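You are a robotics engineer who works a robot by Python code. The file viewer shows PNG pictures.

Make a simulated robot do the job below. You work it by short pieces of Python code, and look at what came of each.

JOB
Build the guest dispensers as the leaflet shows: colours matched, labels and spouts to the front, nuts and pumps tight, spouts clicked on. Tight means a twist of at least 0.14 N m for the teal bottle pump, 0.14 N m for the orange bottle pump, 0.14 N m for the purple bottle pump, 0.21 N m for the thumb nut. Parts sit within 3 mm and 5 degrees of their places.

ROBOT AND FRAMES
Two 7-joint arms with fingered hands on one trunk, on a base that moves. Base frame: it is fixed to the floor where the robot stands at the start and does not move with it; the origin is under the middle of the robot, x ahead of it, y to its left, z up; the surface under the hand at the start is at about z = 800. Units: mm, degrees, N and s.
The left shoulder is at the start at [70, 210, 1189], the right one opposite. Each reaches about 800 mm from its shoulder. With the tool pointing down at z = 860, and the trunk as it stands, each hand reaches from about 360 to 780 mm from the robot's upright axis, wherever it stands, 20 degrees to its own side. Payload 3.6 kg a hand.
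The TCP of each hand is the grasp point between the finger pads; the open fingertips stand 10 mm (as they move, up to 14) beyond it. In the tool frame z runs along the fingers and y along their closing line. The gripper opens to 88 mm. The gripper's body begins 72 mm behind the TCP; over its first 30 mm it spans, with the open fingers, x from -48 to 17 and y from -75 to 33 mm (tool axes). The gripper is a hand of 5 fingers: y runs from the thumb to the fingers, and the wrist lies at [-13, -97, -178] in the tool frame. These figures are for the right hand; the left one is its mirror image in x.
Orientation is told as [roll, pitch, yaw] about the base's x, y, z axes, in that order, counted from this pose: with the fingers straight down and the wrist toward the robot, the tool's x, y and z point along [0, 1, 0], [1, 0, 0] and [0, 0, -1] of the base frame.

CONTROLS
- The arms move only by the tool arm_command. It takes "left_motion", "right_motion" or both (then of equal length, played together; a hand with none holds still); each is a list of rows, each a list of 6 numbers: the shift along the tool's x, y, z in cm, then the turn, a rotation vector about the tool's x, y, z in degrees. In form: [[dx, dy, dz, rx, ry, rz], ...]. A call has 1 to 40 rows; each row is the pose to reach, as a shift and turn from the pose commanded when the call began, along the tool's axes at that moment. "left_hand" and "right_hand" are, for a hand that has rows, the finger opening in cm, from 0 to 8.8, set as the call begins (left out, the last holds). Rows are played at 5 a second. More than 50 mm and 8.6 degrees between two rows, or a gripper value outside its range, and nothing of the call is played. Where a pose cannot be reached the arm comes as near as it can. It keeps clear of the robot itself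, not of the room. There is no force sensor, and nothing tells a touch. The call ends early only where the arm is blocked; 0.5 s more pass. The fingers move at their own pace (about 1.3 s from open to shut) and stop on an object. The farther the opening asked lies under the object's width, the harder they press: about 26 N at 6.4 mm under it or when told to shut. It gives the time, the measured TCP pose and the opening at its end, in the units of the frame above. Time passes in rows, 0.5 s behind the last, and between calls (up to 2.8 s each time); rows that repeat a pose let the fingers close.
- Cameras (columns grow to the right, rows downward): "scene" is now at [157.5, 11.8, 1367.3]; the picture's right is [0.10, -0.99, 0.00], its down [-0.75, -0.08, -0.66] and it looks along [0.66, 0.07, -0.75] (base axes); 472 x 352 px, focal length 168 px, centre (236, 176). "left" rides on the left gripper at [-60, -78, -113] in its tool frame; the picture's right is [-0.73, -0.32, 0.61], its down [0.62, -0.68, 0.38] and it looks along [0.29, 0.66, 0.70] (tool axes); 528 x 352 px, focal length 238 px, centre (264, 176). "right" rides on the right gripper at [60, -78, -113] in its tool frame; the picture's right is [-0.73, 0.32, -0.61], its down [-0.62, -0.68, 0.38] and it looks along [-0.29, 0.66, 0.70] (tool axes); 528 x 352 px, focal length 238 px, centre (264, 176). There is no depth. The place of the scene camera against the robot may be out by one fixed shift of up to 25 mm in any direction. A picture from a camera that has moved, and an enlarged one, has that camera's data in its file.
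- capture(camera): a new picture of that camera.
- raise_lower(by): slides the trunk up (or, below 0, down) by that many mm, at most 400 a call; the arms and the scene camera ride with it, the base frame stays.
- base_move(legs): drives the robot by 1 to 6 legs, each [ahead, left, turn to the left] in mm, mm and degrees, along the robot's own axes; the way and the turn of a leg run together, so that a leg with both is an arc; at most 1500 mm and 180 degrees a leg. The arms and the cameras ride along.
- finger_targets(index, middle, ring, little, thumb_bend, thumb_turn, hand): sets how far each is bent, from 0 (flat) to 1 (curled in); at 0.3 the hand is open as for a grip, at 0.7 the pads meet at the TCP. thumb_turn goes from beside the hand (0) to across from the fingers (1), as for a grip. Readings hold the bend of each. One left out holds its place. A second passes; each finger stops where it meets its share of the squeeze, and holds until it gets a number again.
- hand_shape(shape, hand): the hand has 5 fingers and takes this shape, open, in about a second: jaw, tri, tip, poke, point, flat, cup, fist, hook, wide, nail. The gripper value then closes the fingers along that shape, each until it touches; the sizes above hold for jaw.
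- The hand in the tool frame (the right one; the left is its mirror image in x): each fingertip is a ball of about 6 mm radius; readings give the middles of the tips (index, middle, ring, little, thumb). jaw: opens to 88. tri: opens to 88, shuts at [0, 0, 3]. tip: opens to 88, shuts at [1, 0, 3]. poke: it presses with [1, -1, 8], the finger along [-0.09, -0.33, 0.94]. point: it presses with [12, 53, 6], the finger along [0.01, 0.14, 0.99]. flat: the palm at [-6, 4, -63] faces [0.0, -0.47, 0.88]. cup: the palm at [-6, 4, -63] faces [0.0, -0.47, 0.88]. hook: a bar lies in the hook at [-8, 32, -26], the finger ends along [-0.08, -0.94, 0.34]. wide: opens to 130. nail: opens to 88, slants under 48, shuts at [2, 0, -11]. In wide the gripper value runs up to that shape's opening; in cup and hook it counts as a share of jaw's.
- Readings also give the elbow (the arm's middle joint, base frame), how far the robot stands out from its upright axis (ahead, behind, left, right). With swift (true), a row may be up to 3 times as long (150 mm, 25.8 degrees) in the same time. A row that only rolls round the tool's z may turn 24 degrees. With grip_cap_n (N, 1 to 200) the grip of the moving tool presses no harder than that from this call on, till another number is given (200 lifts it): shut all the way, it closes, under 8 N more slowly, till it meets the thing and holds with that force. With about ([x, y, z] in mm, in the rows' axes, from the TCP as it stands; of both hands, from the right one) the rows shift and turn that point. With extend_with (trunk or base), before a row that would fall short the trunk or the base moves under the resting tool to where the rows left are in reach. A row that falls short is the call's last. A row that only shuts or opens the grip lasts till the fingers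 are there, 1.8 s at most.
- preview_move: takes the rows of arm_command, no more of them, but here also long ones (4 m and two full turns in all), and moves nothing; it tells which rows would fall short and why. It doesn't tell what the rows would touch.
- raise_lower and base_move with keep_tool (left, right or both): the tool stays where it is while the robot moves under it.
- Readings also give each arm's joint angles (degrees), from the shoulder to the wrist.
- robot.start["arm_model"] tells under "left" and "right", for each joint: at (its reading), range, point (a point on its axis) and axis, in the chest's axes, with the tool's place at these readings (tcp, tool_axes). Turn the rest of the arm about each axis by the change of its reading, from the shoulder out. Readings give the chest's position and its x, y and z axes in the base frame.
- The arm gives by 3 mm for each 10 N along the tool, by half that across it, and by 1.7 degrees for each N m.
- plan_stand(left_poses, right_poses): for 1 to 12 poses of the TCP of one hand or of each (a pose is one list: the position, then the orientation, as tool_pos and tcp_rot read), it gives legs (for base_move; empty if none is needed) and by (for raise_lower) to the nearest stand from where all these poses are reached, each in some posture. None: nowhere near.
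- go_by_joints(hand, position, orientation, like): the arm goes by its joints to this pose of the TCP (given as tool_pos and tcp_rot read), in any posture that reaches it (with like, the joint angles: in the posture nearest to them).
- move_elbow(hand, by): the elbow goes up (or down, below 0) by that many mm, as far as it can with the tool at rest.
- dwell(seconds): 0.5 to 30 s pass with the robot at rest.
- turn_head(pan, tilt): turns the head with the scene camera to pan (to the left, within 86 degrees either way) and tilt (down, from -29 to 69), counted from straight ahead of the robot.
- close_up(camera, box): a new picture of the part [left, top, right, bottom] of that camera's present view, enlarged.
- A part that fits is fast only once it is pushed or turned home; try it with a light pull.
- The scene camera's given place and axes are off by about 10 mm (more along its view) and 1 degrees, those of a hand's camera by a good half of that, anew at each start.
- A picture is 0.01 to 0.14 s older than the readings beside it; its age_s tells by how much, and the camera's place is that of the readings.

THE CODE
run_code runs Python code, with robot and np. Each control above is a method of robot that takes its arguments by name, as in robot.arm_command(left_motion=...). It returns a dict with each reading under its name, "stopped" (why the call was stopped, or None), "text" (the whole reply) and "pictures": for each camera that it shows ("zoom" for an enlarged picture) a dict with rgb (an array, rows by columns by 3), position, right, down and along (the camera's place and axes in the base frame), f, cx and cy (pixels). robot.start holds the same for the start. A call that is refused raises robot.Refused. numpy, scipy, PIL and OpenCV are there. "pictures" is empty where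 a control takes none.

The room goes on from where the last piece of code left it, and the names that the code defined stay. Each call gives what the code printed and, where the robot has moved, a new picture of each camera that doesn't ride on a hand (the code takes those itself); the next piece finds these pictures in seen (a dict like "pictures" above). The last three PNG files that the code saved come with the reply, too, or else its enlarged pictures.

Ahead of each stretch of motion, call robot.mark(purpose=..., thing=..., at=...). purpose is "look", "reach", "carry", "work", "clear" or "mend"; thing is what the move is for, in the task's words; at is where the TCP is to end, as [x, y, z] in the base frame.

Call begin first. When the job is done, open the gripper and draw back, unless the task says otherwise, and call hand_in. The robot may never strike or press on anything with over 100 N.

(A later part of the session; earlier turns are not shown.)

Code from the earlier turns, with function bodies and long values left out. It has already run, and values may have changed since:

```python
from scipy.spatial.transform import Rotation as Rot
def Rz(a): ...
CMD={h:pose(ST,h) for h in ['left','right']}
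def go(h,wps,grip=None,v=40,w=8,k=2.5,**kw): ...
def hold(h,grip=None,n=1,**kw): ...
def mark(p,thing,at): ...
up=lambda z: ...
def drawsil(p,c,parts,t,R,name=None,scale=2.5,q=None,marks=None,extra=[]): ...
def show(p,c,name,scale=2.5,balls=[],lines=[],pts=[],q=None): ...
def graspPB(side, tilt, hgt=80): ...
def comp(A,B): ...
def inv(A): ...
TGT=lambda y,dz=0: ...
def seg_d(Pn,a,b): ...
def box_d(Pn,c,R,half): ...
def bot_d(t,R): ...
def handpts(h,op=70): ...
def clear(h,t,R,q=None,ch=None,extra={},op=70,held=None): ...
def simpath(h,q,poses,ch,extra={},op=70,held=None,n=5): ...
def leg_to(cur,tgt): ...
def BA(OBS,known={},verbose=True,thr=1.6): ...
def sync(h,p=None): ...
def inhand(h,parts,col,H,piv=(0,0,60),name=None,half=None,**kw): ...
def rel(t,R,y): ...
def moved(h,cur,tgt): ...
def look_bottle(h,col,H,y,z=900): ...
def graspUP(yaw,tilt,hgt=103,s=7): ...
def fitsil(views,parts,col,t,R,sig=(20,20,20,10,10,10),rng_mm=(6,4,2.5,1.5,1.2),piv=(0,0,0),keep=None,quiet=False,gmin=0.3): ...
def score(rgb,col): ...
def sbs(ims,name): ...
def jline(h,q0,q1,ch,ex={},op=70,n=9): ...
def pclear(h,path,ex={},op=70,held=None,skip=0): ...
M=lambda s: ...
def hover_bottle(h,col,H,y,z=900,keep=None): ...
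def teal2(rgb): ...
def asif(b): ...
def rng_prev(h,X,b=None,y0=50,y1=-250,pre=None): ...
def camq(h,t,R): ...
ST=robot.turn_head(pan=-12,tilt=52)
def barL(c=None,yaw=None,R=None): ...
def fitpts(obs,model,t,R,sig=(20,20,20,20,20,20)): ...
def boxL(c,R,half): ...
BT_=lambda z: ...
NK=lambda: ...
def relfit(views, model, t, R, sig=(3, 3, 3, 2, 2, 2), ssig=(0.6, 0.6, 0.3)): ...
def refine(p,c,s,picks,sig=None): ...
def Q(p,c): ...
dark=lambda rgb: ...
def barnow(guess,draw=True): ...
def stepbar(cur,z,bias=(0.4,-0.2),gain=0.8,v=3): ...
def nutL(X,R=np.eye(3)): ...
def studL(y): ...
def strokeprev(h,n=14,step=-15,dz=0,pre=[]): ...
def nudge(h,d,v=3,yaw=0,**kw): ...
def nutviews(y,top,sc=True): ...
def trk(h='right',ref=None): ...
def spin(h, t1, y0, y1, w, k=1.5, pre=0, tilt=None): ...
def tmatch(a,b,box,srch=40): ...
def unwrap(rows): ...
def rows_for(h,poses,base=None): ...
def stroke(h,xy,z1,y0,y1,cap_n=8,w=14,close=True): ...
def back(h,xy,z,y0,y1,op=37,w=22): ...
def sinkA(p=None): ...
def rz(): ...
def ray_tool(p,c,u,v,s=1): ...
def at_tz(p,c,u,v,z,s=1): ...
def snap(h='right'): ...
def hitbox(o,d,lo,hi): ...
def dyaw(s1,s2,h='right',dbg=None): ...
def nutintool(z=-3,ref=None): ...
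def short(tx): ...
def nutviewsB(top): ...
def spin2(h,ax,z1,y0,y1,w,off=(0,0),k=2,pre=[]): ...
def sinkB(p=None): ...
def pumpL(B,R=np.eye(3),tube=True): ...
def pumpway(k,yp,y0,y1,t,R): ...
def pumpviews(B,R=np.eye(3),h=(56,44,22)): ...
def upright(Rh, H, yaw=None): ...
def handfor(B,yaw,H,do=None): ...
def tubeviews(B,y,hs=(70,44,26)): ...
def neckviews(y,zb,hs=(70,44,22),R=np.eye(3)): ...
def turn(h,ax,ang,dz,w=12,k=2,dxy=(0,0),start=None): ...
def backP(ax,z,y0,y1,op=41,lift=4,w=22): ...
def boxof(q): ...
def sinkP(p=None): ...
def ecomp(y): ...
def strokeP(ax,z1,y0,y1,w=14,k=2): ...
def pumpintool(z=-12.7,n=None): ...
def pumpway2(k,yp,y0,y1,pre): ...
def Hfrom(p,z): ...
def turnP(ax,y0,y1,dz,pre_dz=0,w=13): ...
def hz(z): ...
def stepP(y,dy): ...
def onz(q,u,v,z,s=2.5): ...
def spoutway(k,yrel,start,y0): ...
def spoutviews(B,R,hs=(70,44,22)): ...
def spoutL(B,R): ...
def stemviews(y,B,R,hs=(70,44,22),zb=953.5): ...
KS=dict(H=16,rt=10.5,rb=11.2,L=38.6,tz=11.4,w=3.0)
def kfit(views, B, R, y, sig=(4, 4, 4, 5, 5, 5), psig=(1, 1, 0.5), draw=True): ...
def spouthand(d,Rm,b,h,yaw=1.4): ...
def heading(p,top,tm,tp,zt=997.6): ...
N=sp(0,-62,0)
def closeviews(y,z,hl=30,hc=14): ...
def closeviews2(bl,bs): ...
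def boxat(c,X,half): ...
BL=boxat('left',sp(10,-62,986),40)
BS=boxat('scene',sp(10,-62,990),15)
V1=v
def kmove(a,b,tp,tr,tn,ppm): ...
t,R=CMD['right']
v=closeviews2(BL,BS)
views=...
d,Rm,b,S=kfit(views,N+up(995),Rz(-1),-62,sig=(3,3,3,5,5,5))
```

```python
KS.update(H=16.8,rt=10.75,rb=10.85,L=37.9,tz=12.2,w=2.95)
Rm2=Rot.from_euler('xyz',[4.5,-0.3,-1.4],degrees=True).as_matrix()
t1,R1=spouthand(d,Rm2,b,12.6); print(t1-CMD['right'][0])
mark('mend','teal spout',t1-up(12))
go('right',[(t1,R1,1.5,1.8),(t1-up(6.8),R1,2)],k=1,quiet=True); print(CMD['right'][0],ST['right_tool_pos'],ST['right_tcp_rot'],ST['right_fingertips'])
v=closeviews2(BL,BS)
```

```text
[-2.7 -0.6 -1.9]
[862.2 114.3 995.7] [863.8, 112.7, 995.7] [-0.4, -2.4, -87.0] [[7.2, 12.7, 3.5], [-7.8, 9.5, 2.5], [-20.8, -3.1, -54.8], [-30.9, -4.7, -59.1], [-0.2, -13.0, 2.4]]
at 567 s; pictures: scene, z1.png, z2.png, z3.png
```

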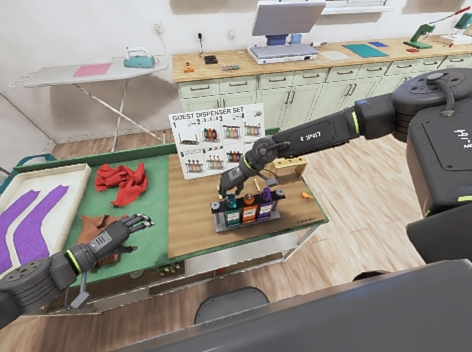

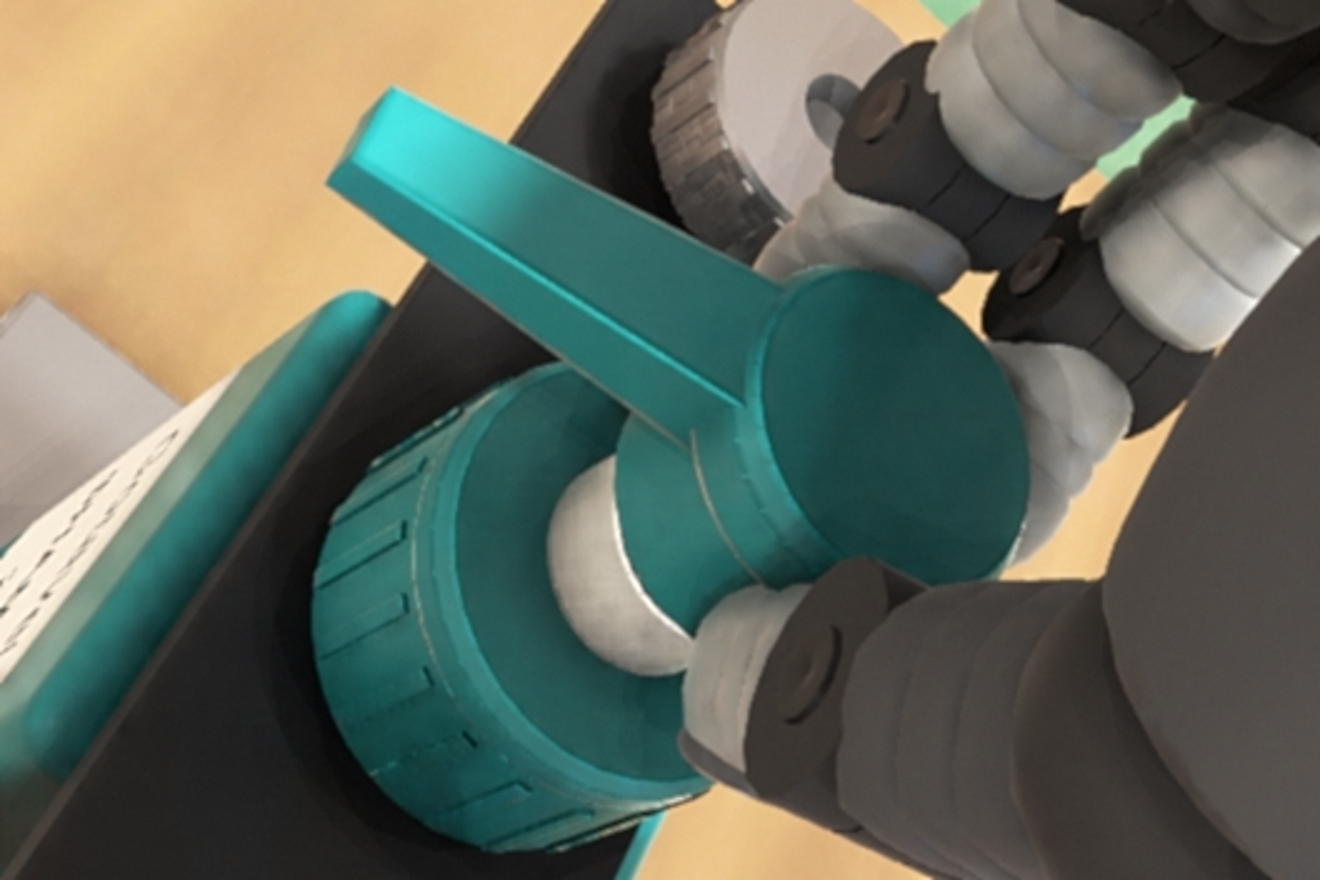

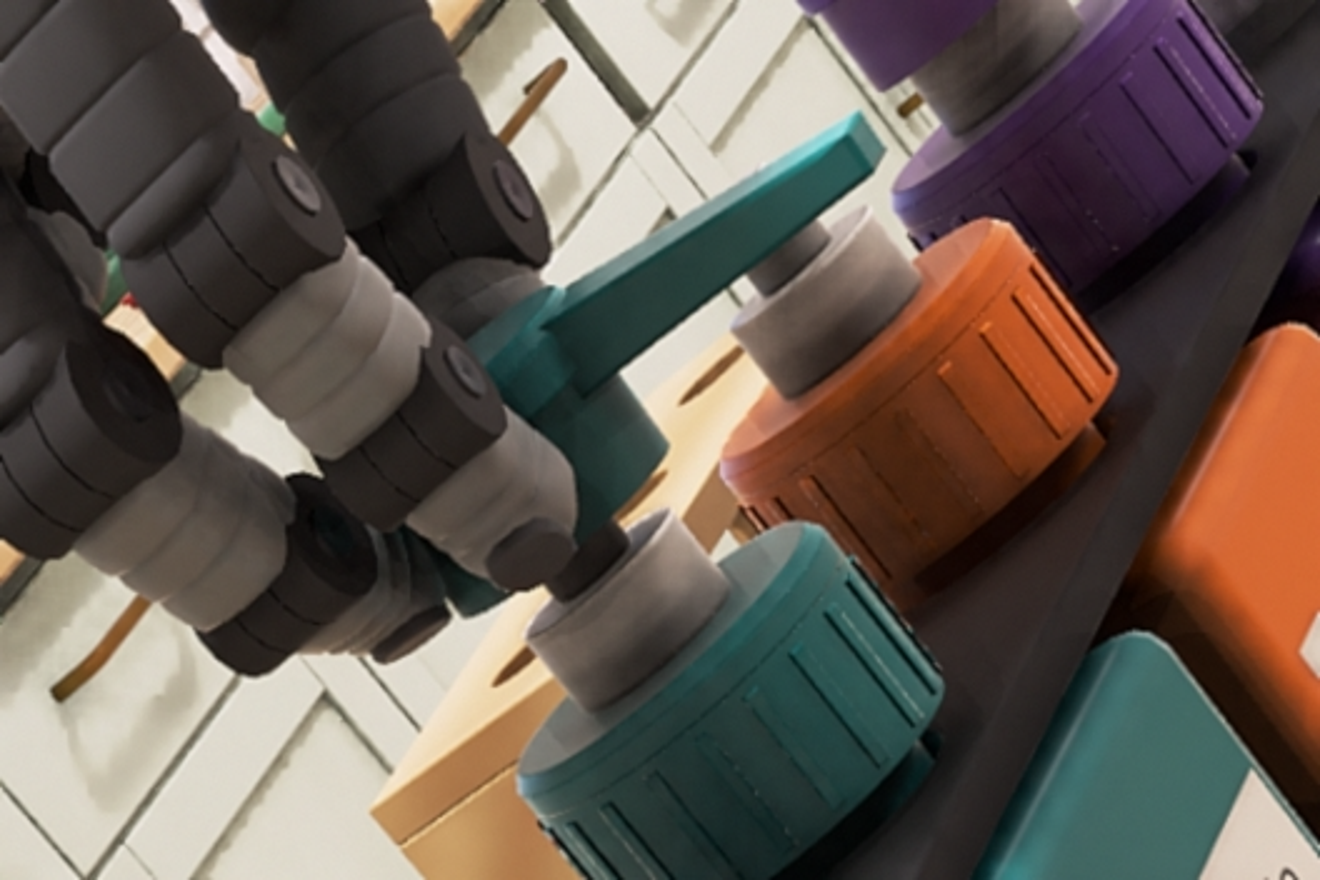

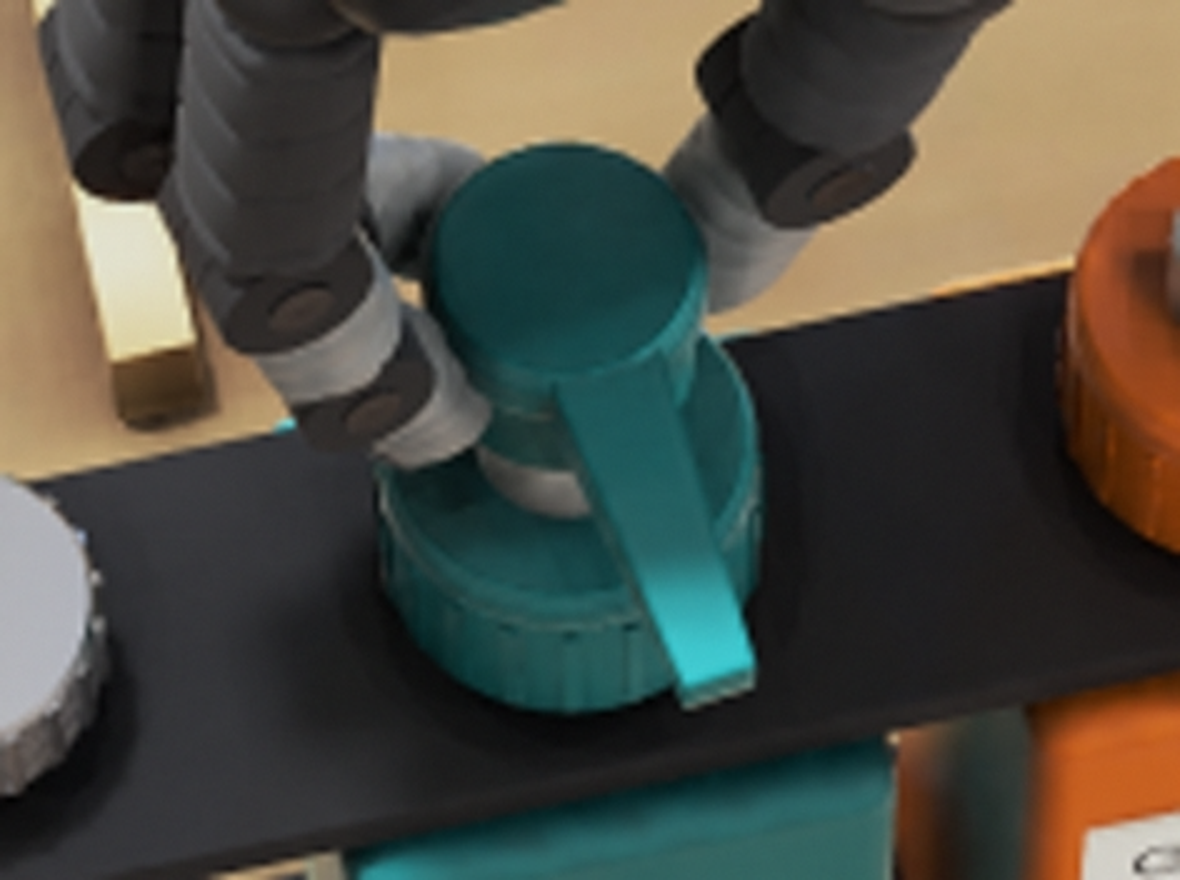

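```python
heading(v[2],(568,256),(684,688),(752,666),zt=1002.5)
t,R=CMD['right']
go('right',[(t-up(4.2),Rz(-6)@R,1.5,2)],k=1,quiet=True); print(CMD['right'][0],ST['right_tool_pos'],ST['right_tcp_rot'],ST['right_fingertips'])
v=closeviews2(BL,BS)
```

```text
top [ 866.8  112.2 1002.5] len 38.5 heading 6.8
[862.2 114.3 991.5] [864.1, 113.2, 993.4] [-0.3, -2.3, -92.9] [[7.2, 12.7, 3.5], [-7.8, 9.5, 2.5], [-20.8, -3.1, -54.8], [-30.9, -4.7, -59.1], [-0.2, -13.0, 2.4]]
at 568 s; pictures: scene, z1.png, z2.png, z3.png
```

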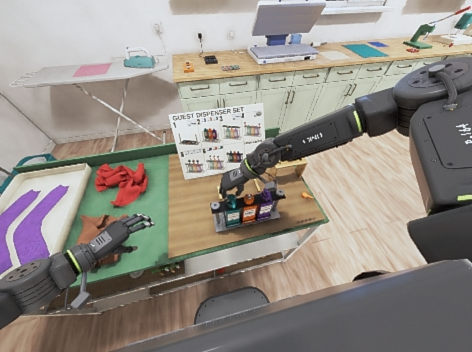

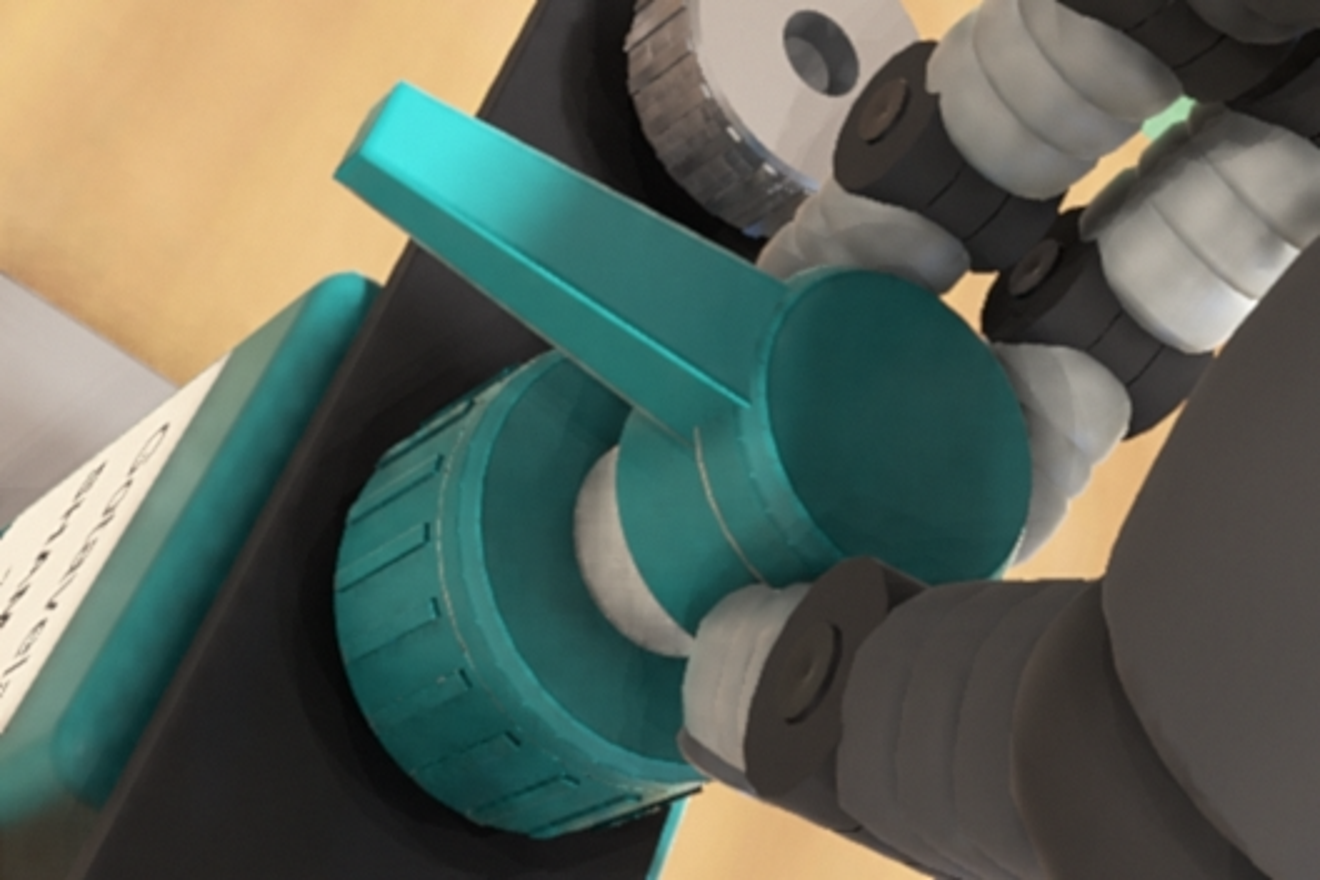

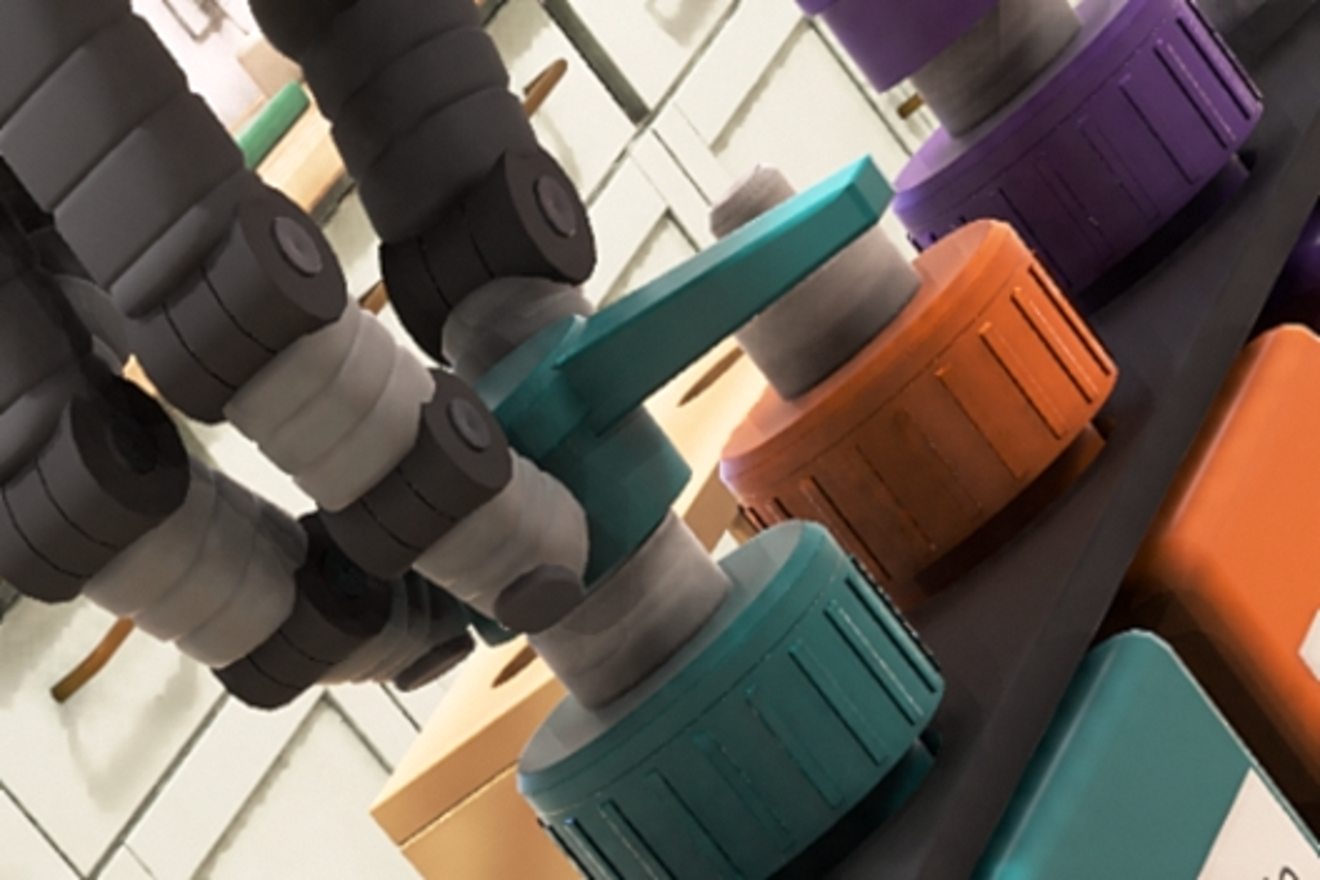

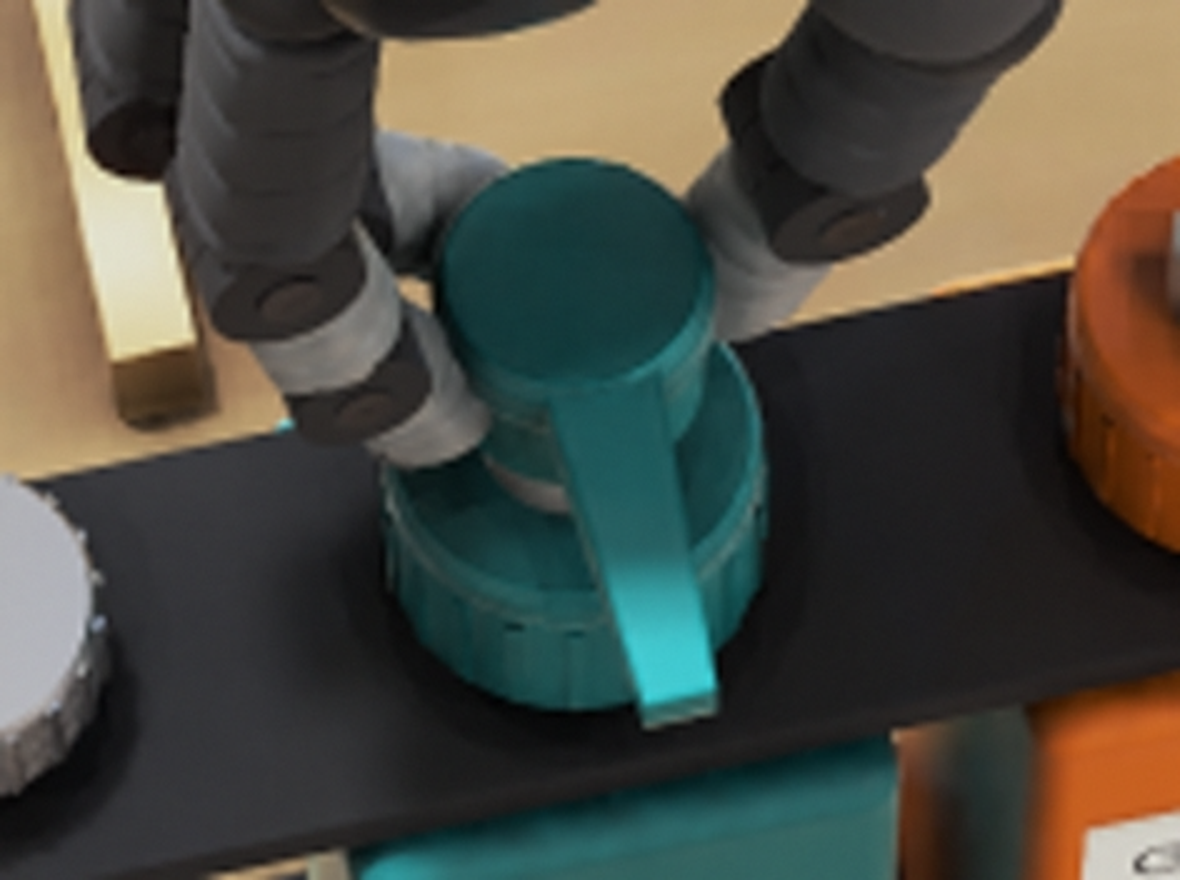

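```python
heading(v[2],(575,271),(643,708),(716,692),zt=999)
t,R=CMD['right']; TK=t.copy()
mark('work','teal spout',t-up(8))
go('right',[(t-up(8.5),R,2)],k=1,quiet=True); print(CMD['right'][0],ST['right_tool_pos'],ST['right_tcp_rot'],ST['right_gripper_width'],ST['right_fingertips'])
v=closeviews2(BL,BS)
kmove(V1[1],v[1],(610,400,720,540),(740,510,960,760),(930,210,1130,440),12.4); V2=v
```

```text
top [866.4 112.8 999. ] len 38.4 heading 1.3
[862.2 114.3 983. ] [862.8, 111.5, 989.2] [-0.5, -2.6, -92.8] 10.9 [[8.7, 12.6, 2.5], [-8.8, 7.9, 1.6], [-20.8, -3.1, -54.8], [-30.9, -4.7, -59.1], [-0.2, -13.0, 2.4]]
spout vs pump: down -0.07 side -0.02; pump vs stand: down 0.17 side -0.41 0.99 0.96 0.99
at 570 s; pictures: scene, z1.png, z2.png, z3.png
```

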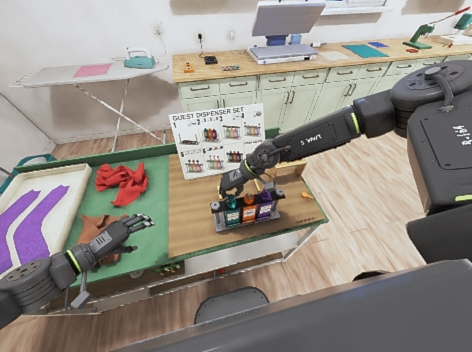

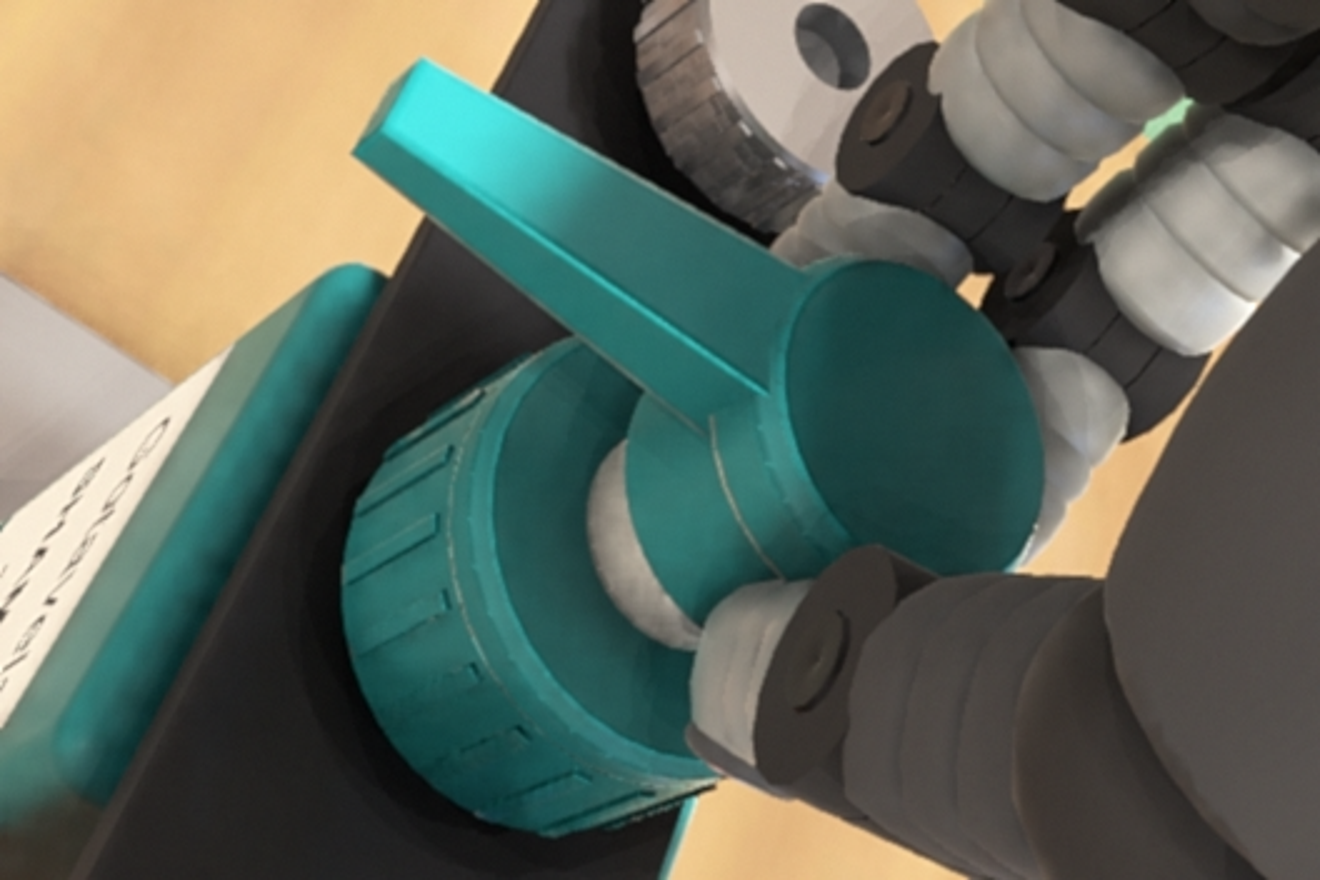

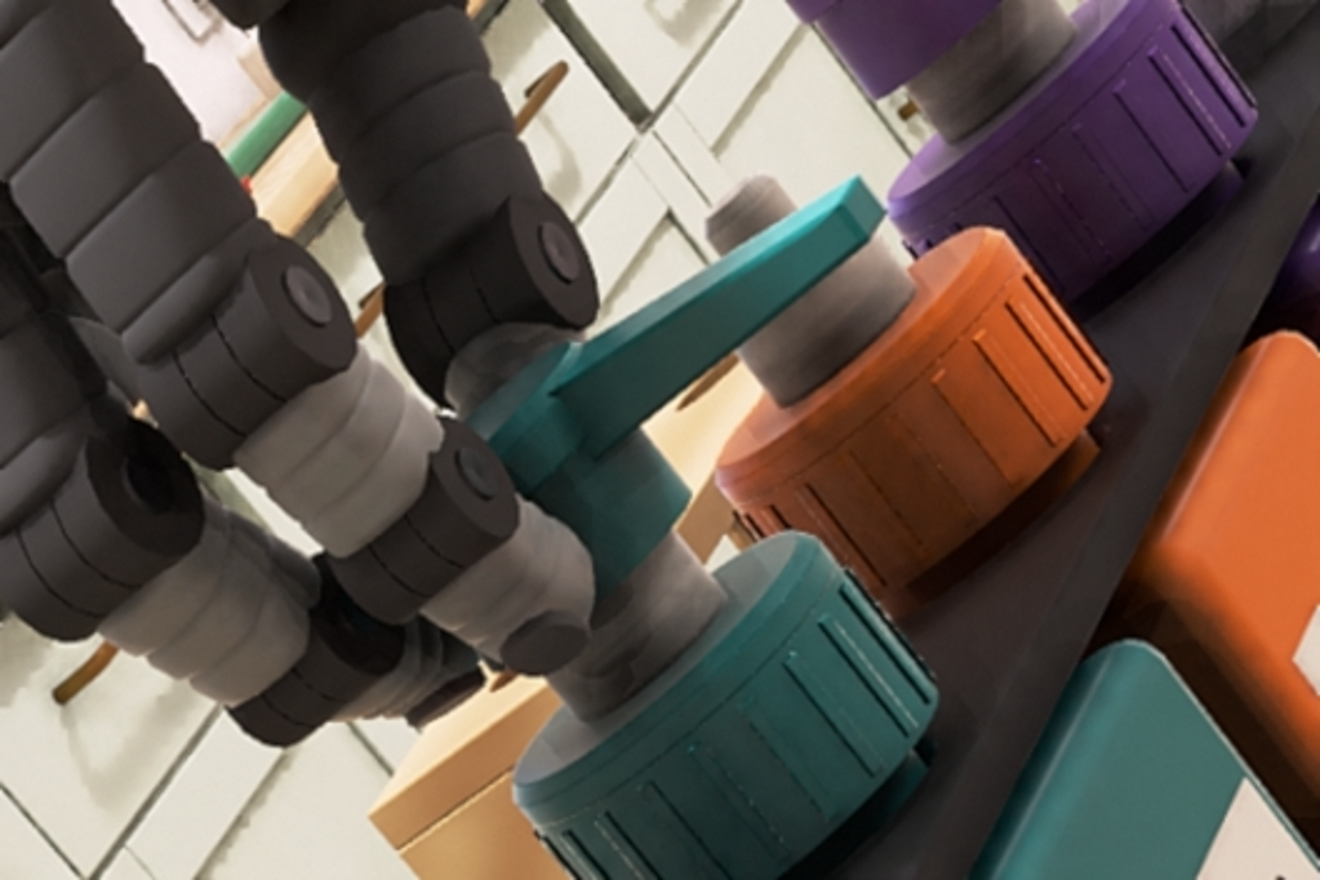

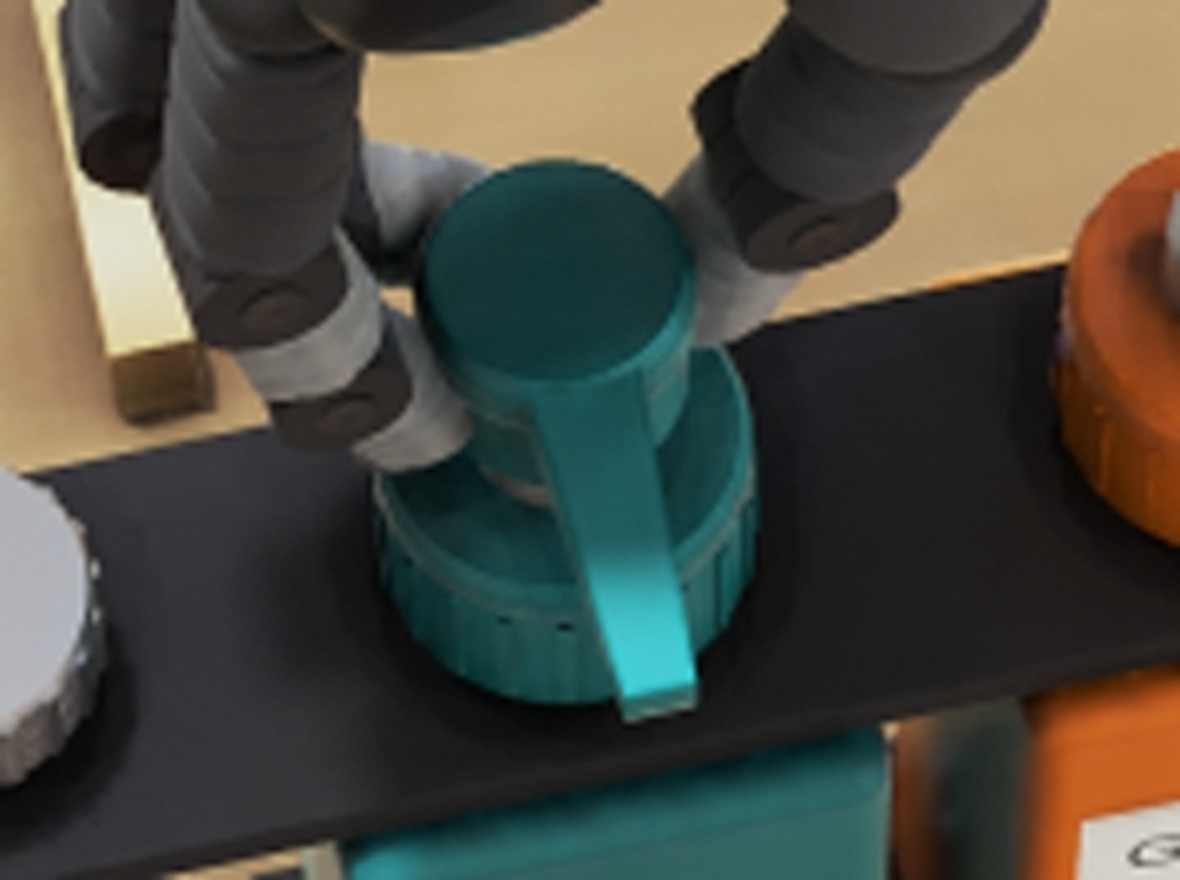

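```python
heading(v[2],(557,271),(623,700),(695,685),zt=997.9)
t,R=CMD['right']
go('right',[(TK+up(0.4),R,2)],k=1,quiet=True); print(CMD['right'][0],ST['right_tool_pos'],ST['right_tcp_rot'],ST['right_gripper_width'],ST['right_fingertips'])
v=closeviews2(BL,BS)
kmove(V2[1],v[1],(600,410,710,550),(740,520,950,770),(930,220,1130,450),12.4)
```

```text
top [866.2 111.5 997.9] len 37.9 heading 1.3
[862.2 114.3 991.9] [862.3, 112.3, 991.9] [-0.3, -2.4, -92.8] 10.3 [[6.4, 14.0, 3.7], [-6.4, 7.8, 3.1], [-20.8, -3.1, -54.8], [-31.3, -4.9, -60.1], [2.0, -13.2, 2.3]]
spout vs pump: down -0.14 side 0.12; pump vs stand: down -0.23 side 2.31 0.95 0.93 0.99
at 571 s; pictures: scene, z1.png, z2.png, z3.png
```

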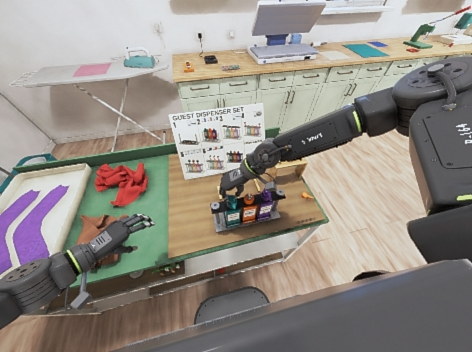

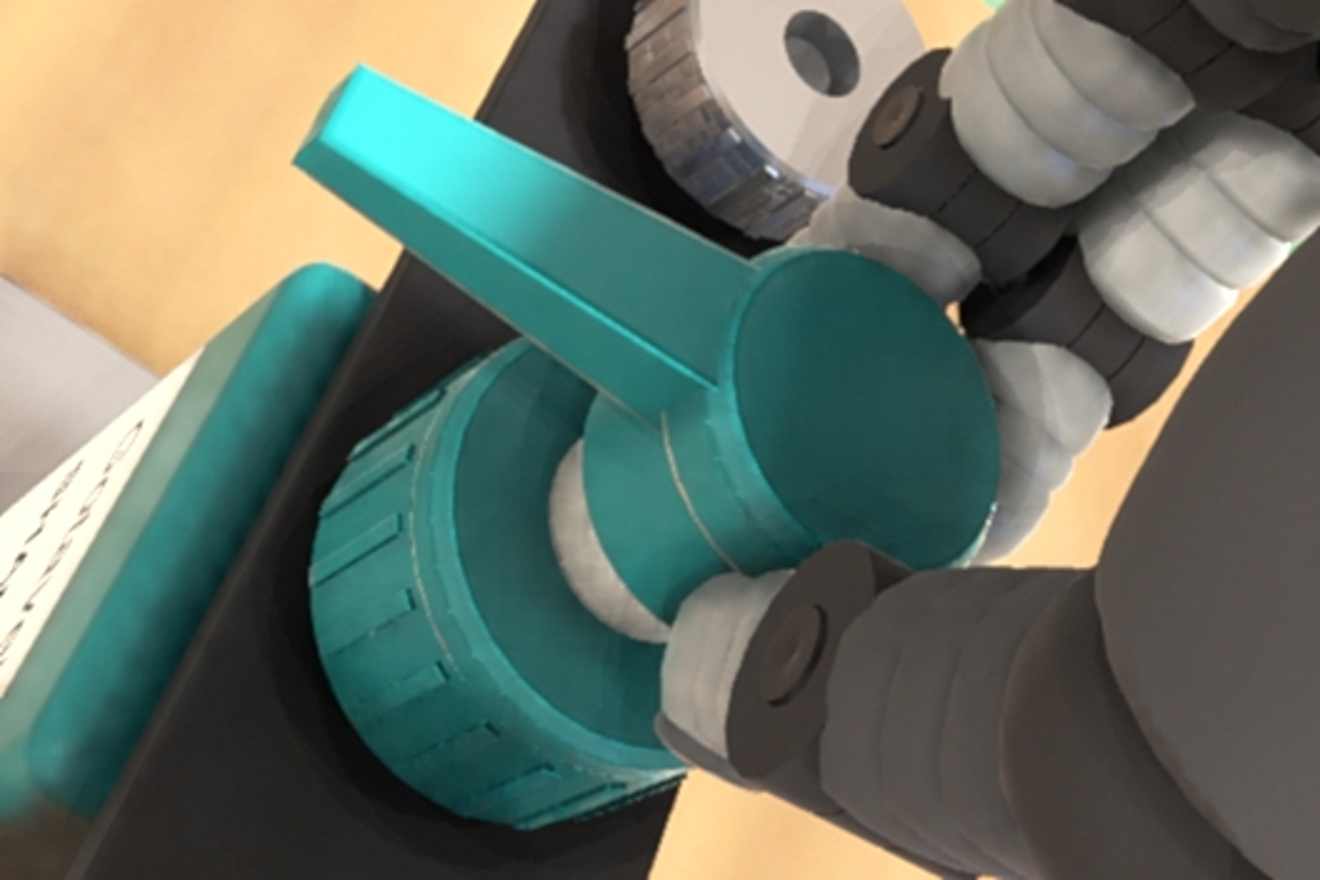

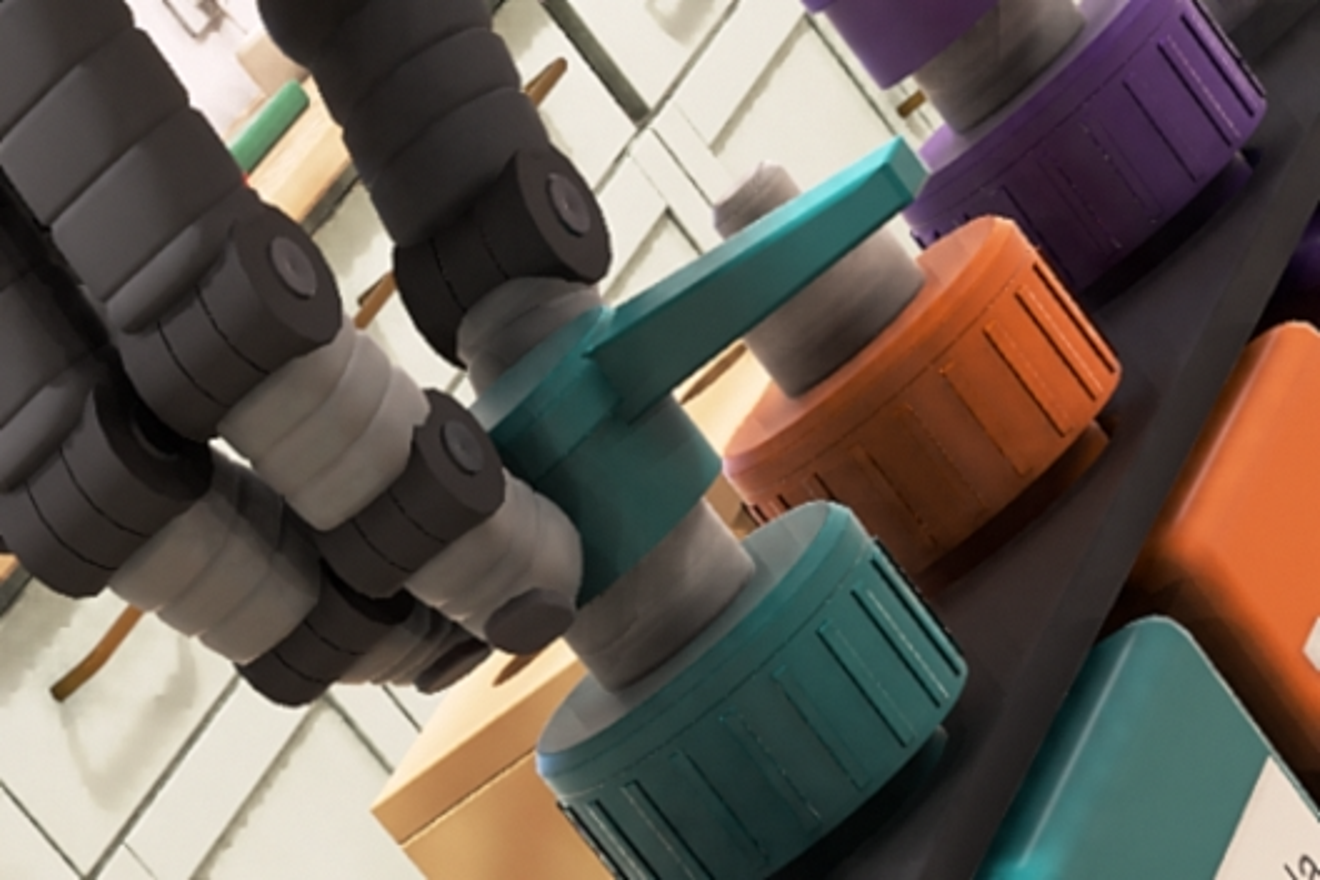

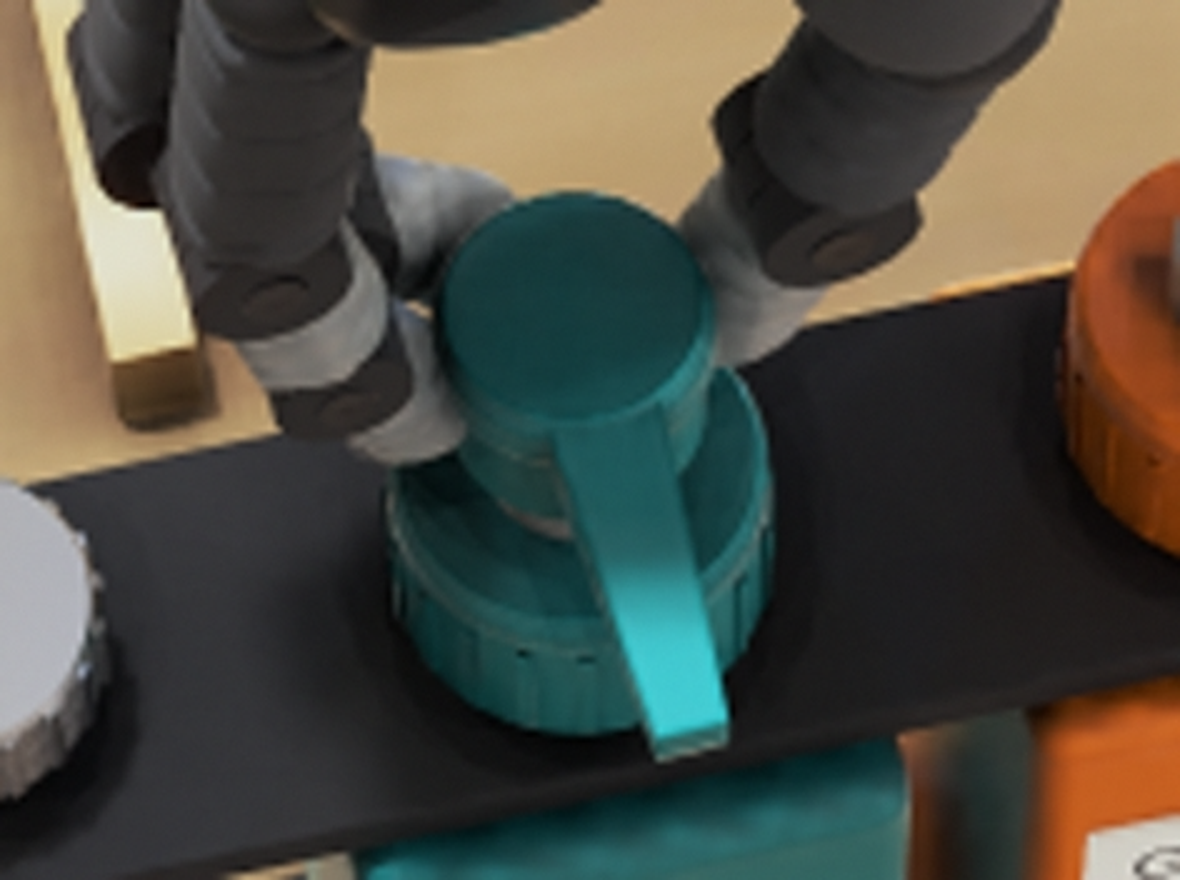

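```python
t,R=CMD['right']
go('right',[(t+np.array([-1.9,-0.4,0.2]),R,1.5)],k=1,quiet=True); print(CMD['right'][0],ST['right_tool_pos'],ST['right_tcp_rot'],ST['right_gripper_width'],ST['right_fingertips'])
v=closeviews2(BL,BS)
kmove(V2[1],v[1],(600,410,710,550),(740,520,950,770),(930,220,1130,450),12.4)
```

```text
[860.3 113.9 992.1] [862.4, 112.9, 990.1] [-0.3, -2.4, -92.8] 9.9 [[4.9, 14.4, 4.5], [-6.3, 7.1, 2.2], [-20.8, -3.1, -54.8], [-31.3, -4.9, -60.1], [0.3, -12.2, 2.2]]
spout vs pump: down -0.22 side -0.04; pump vs stand: down -0.38 side 0.64 0.97 0.94 0.99
at 572 s; pictures: scene, z1.png, z2.png, z3.png
```

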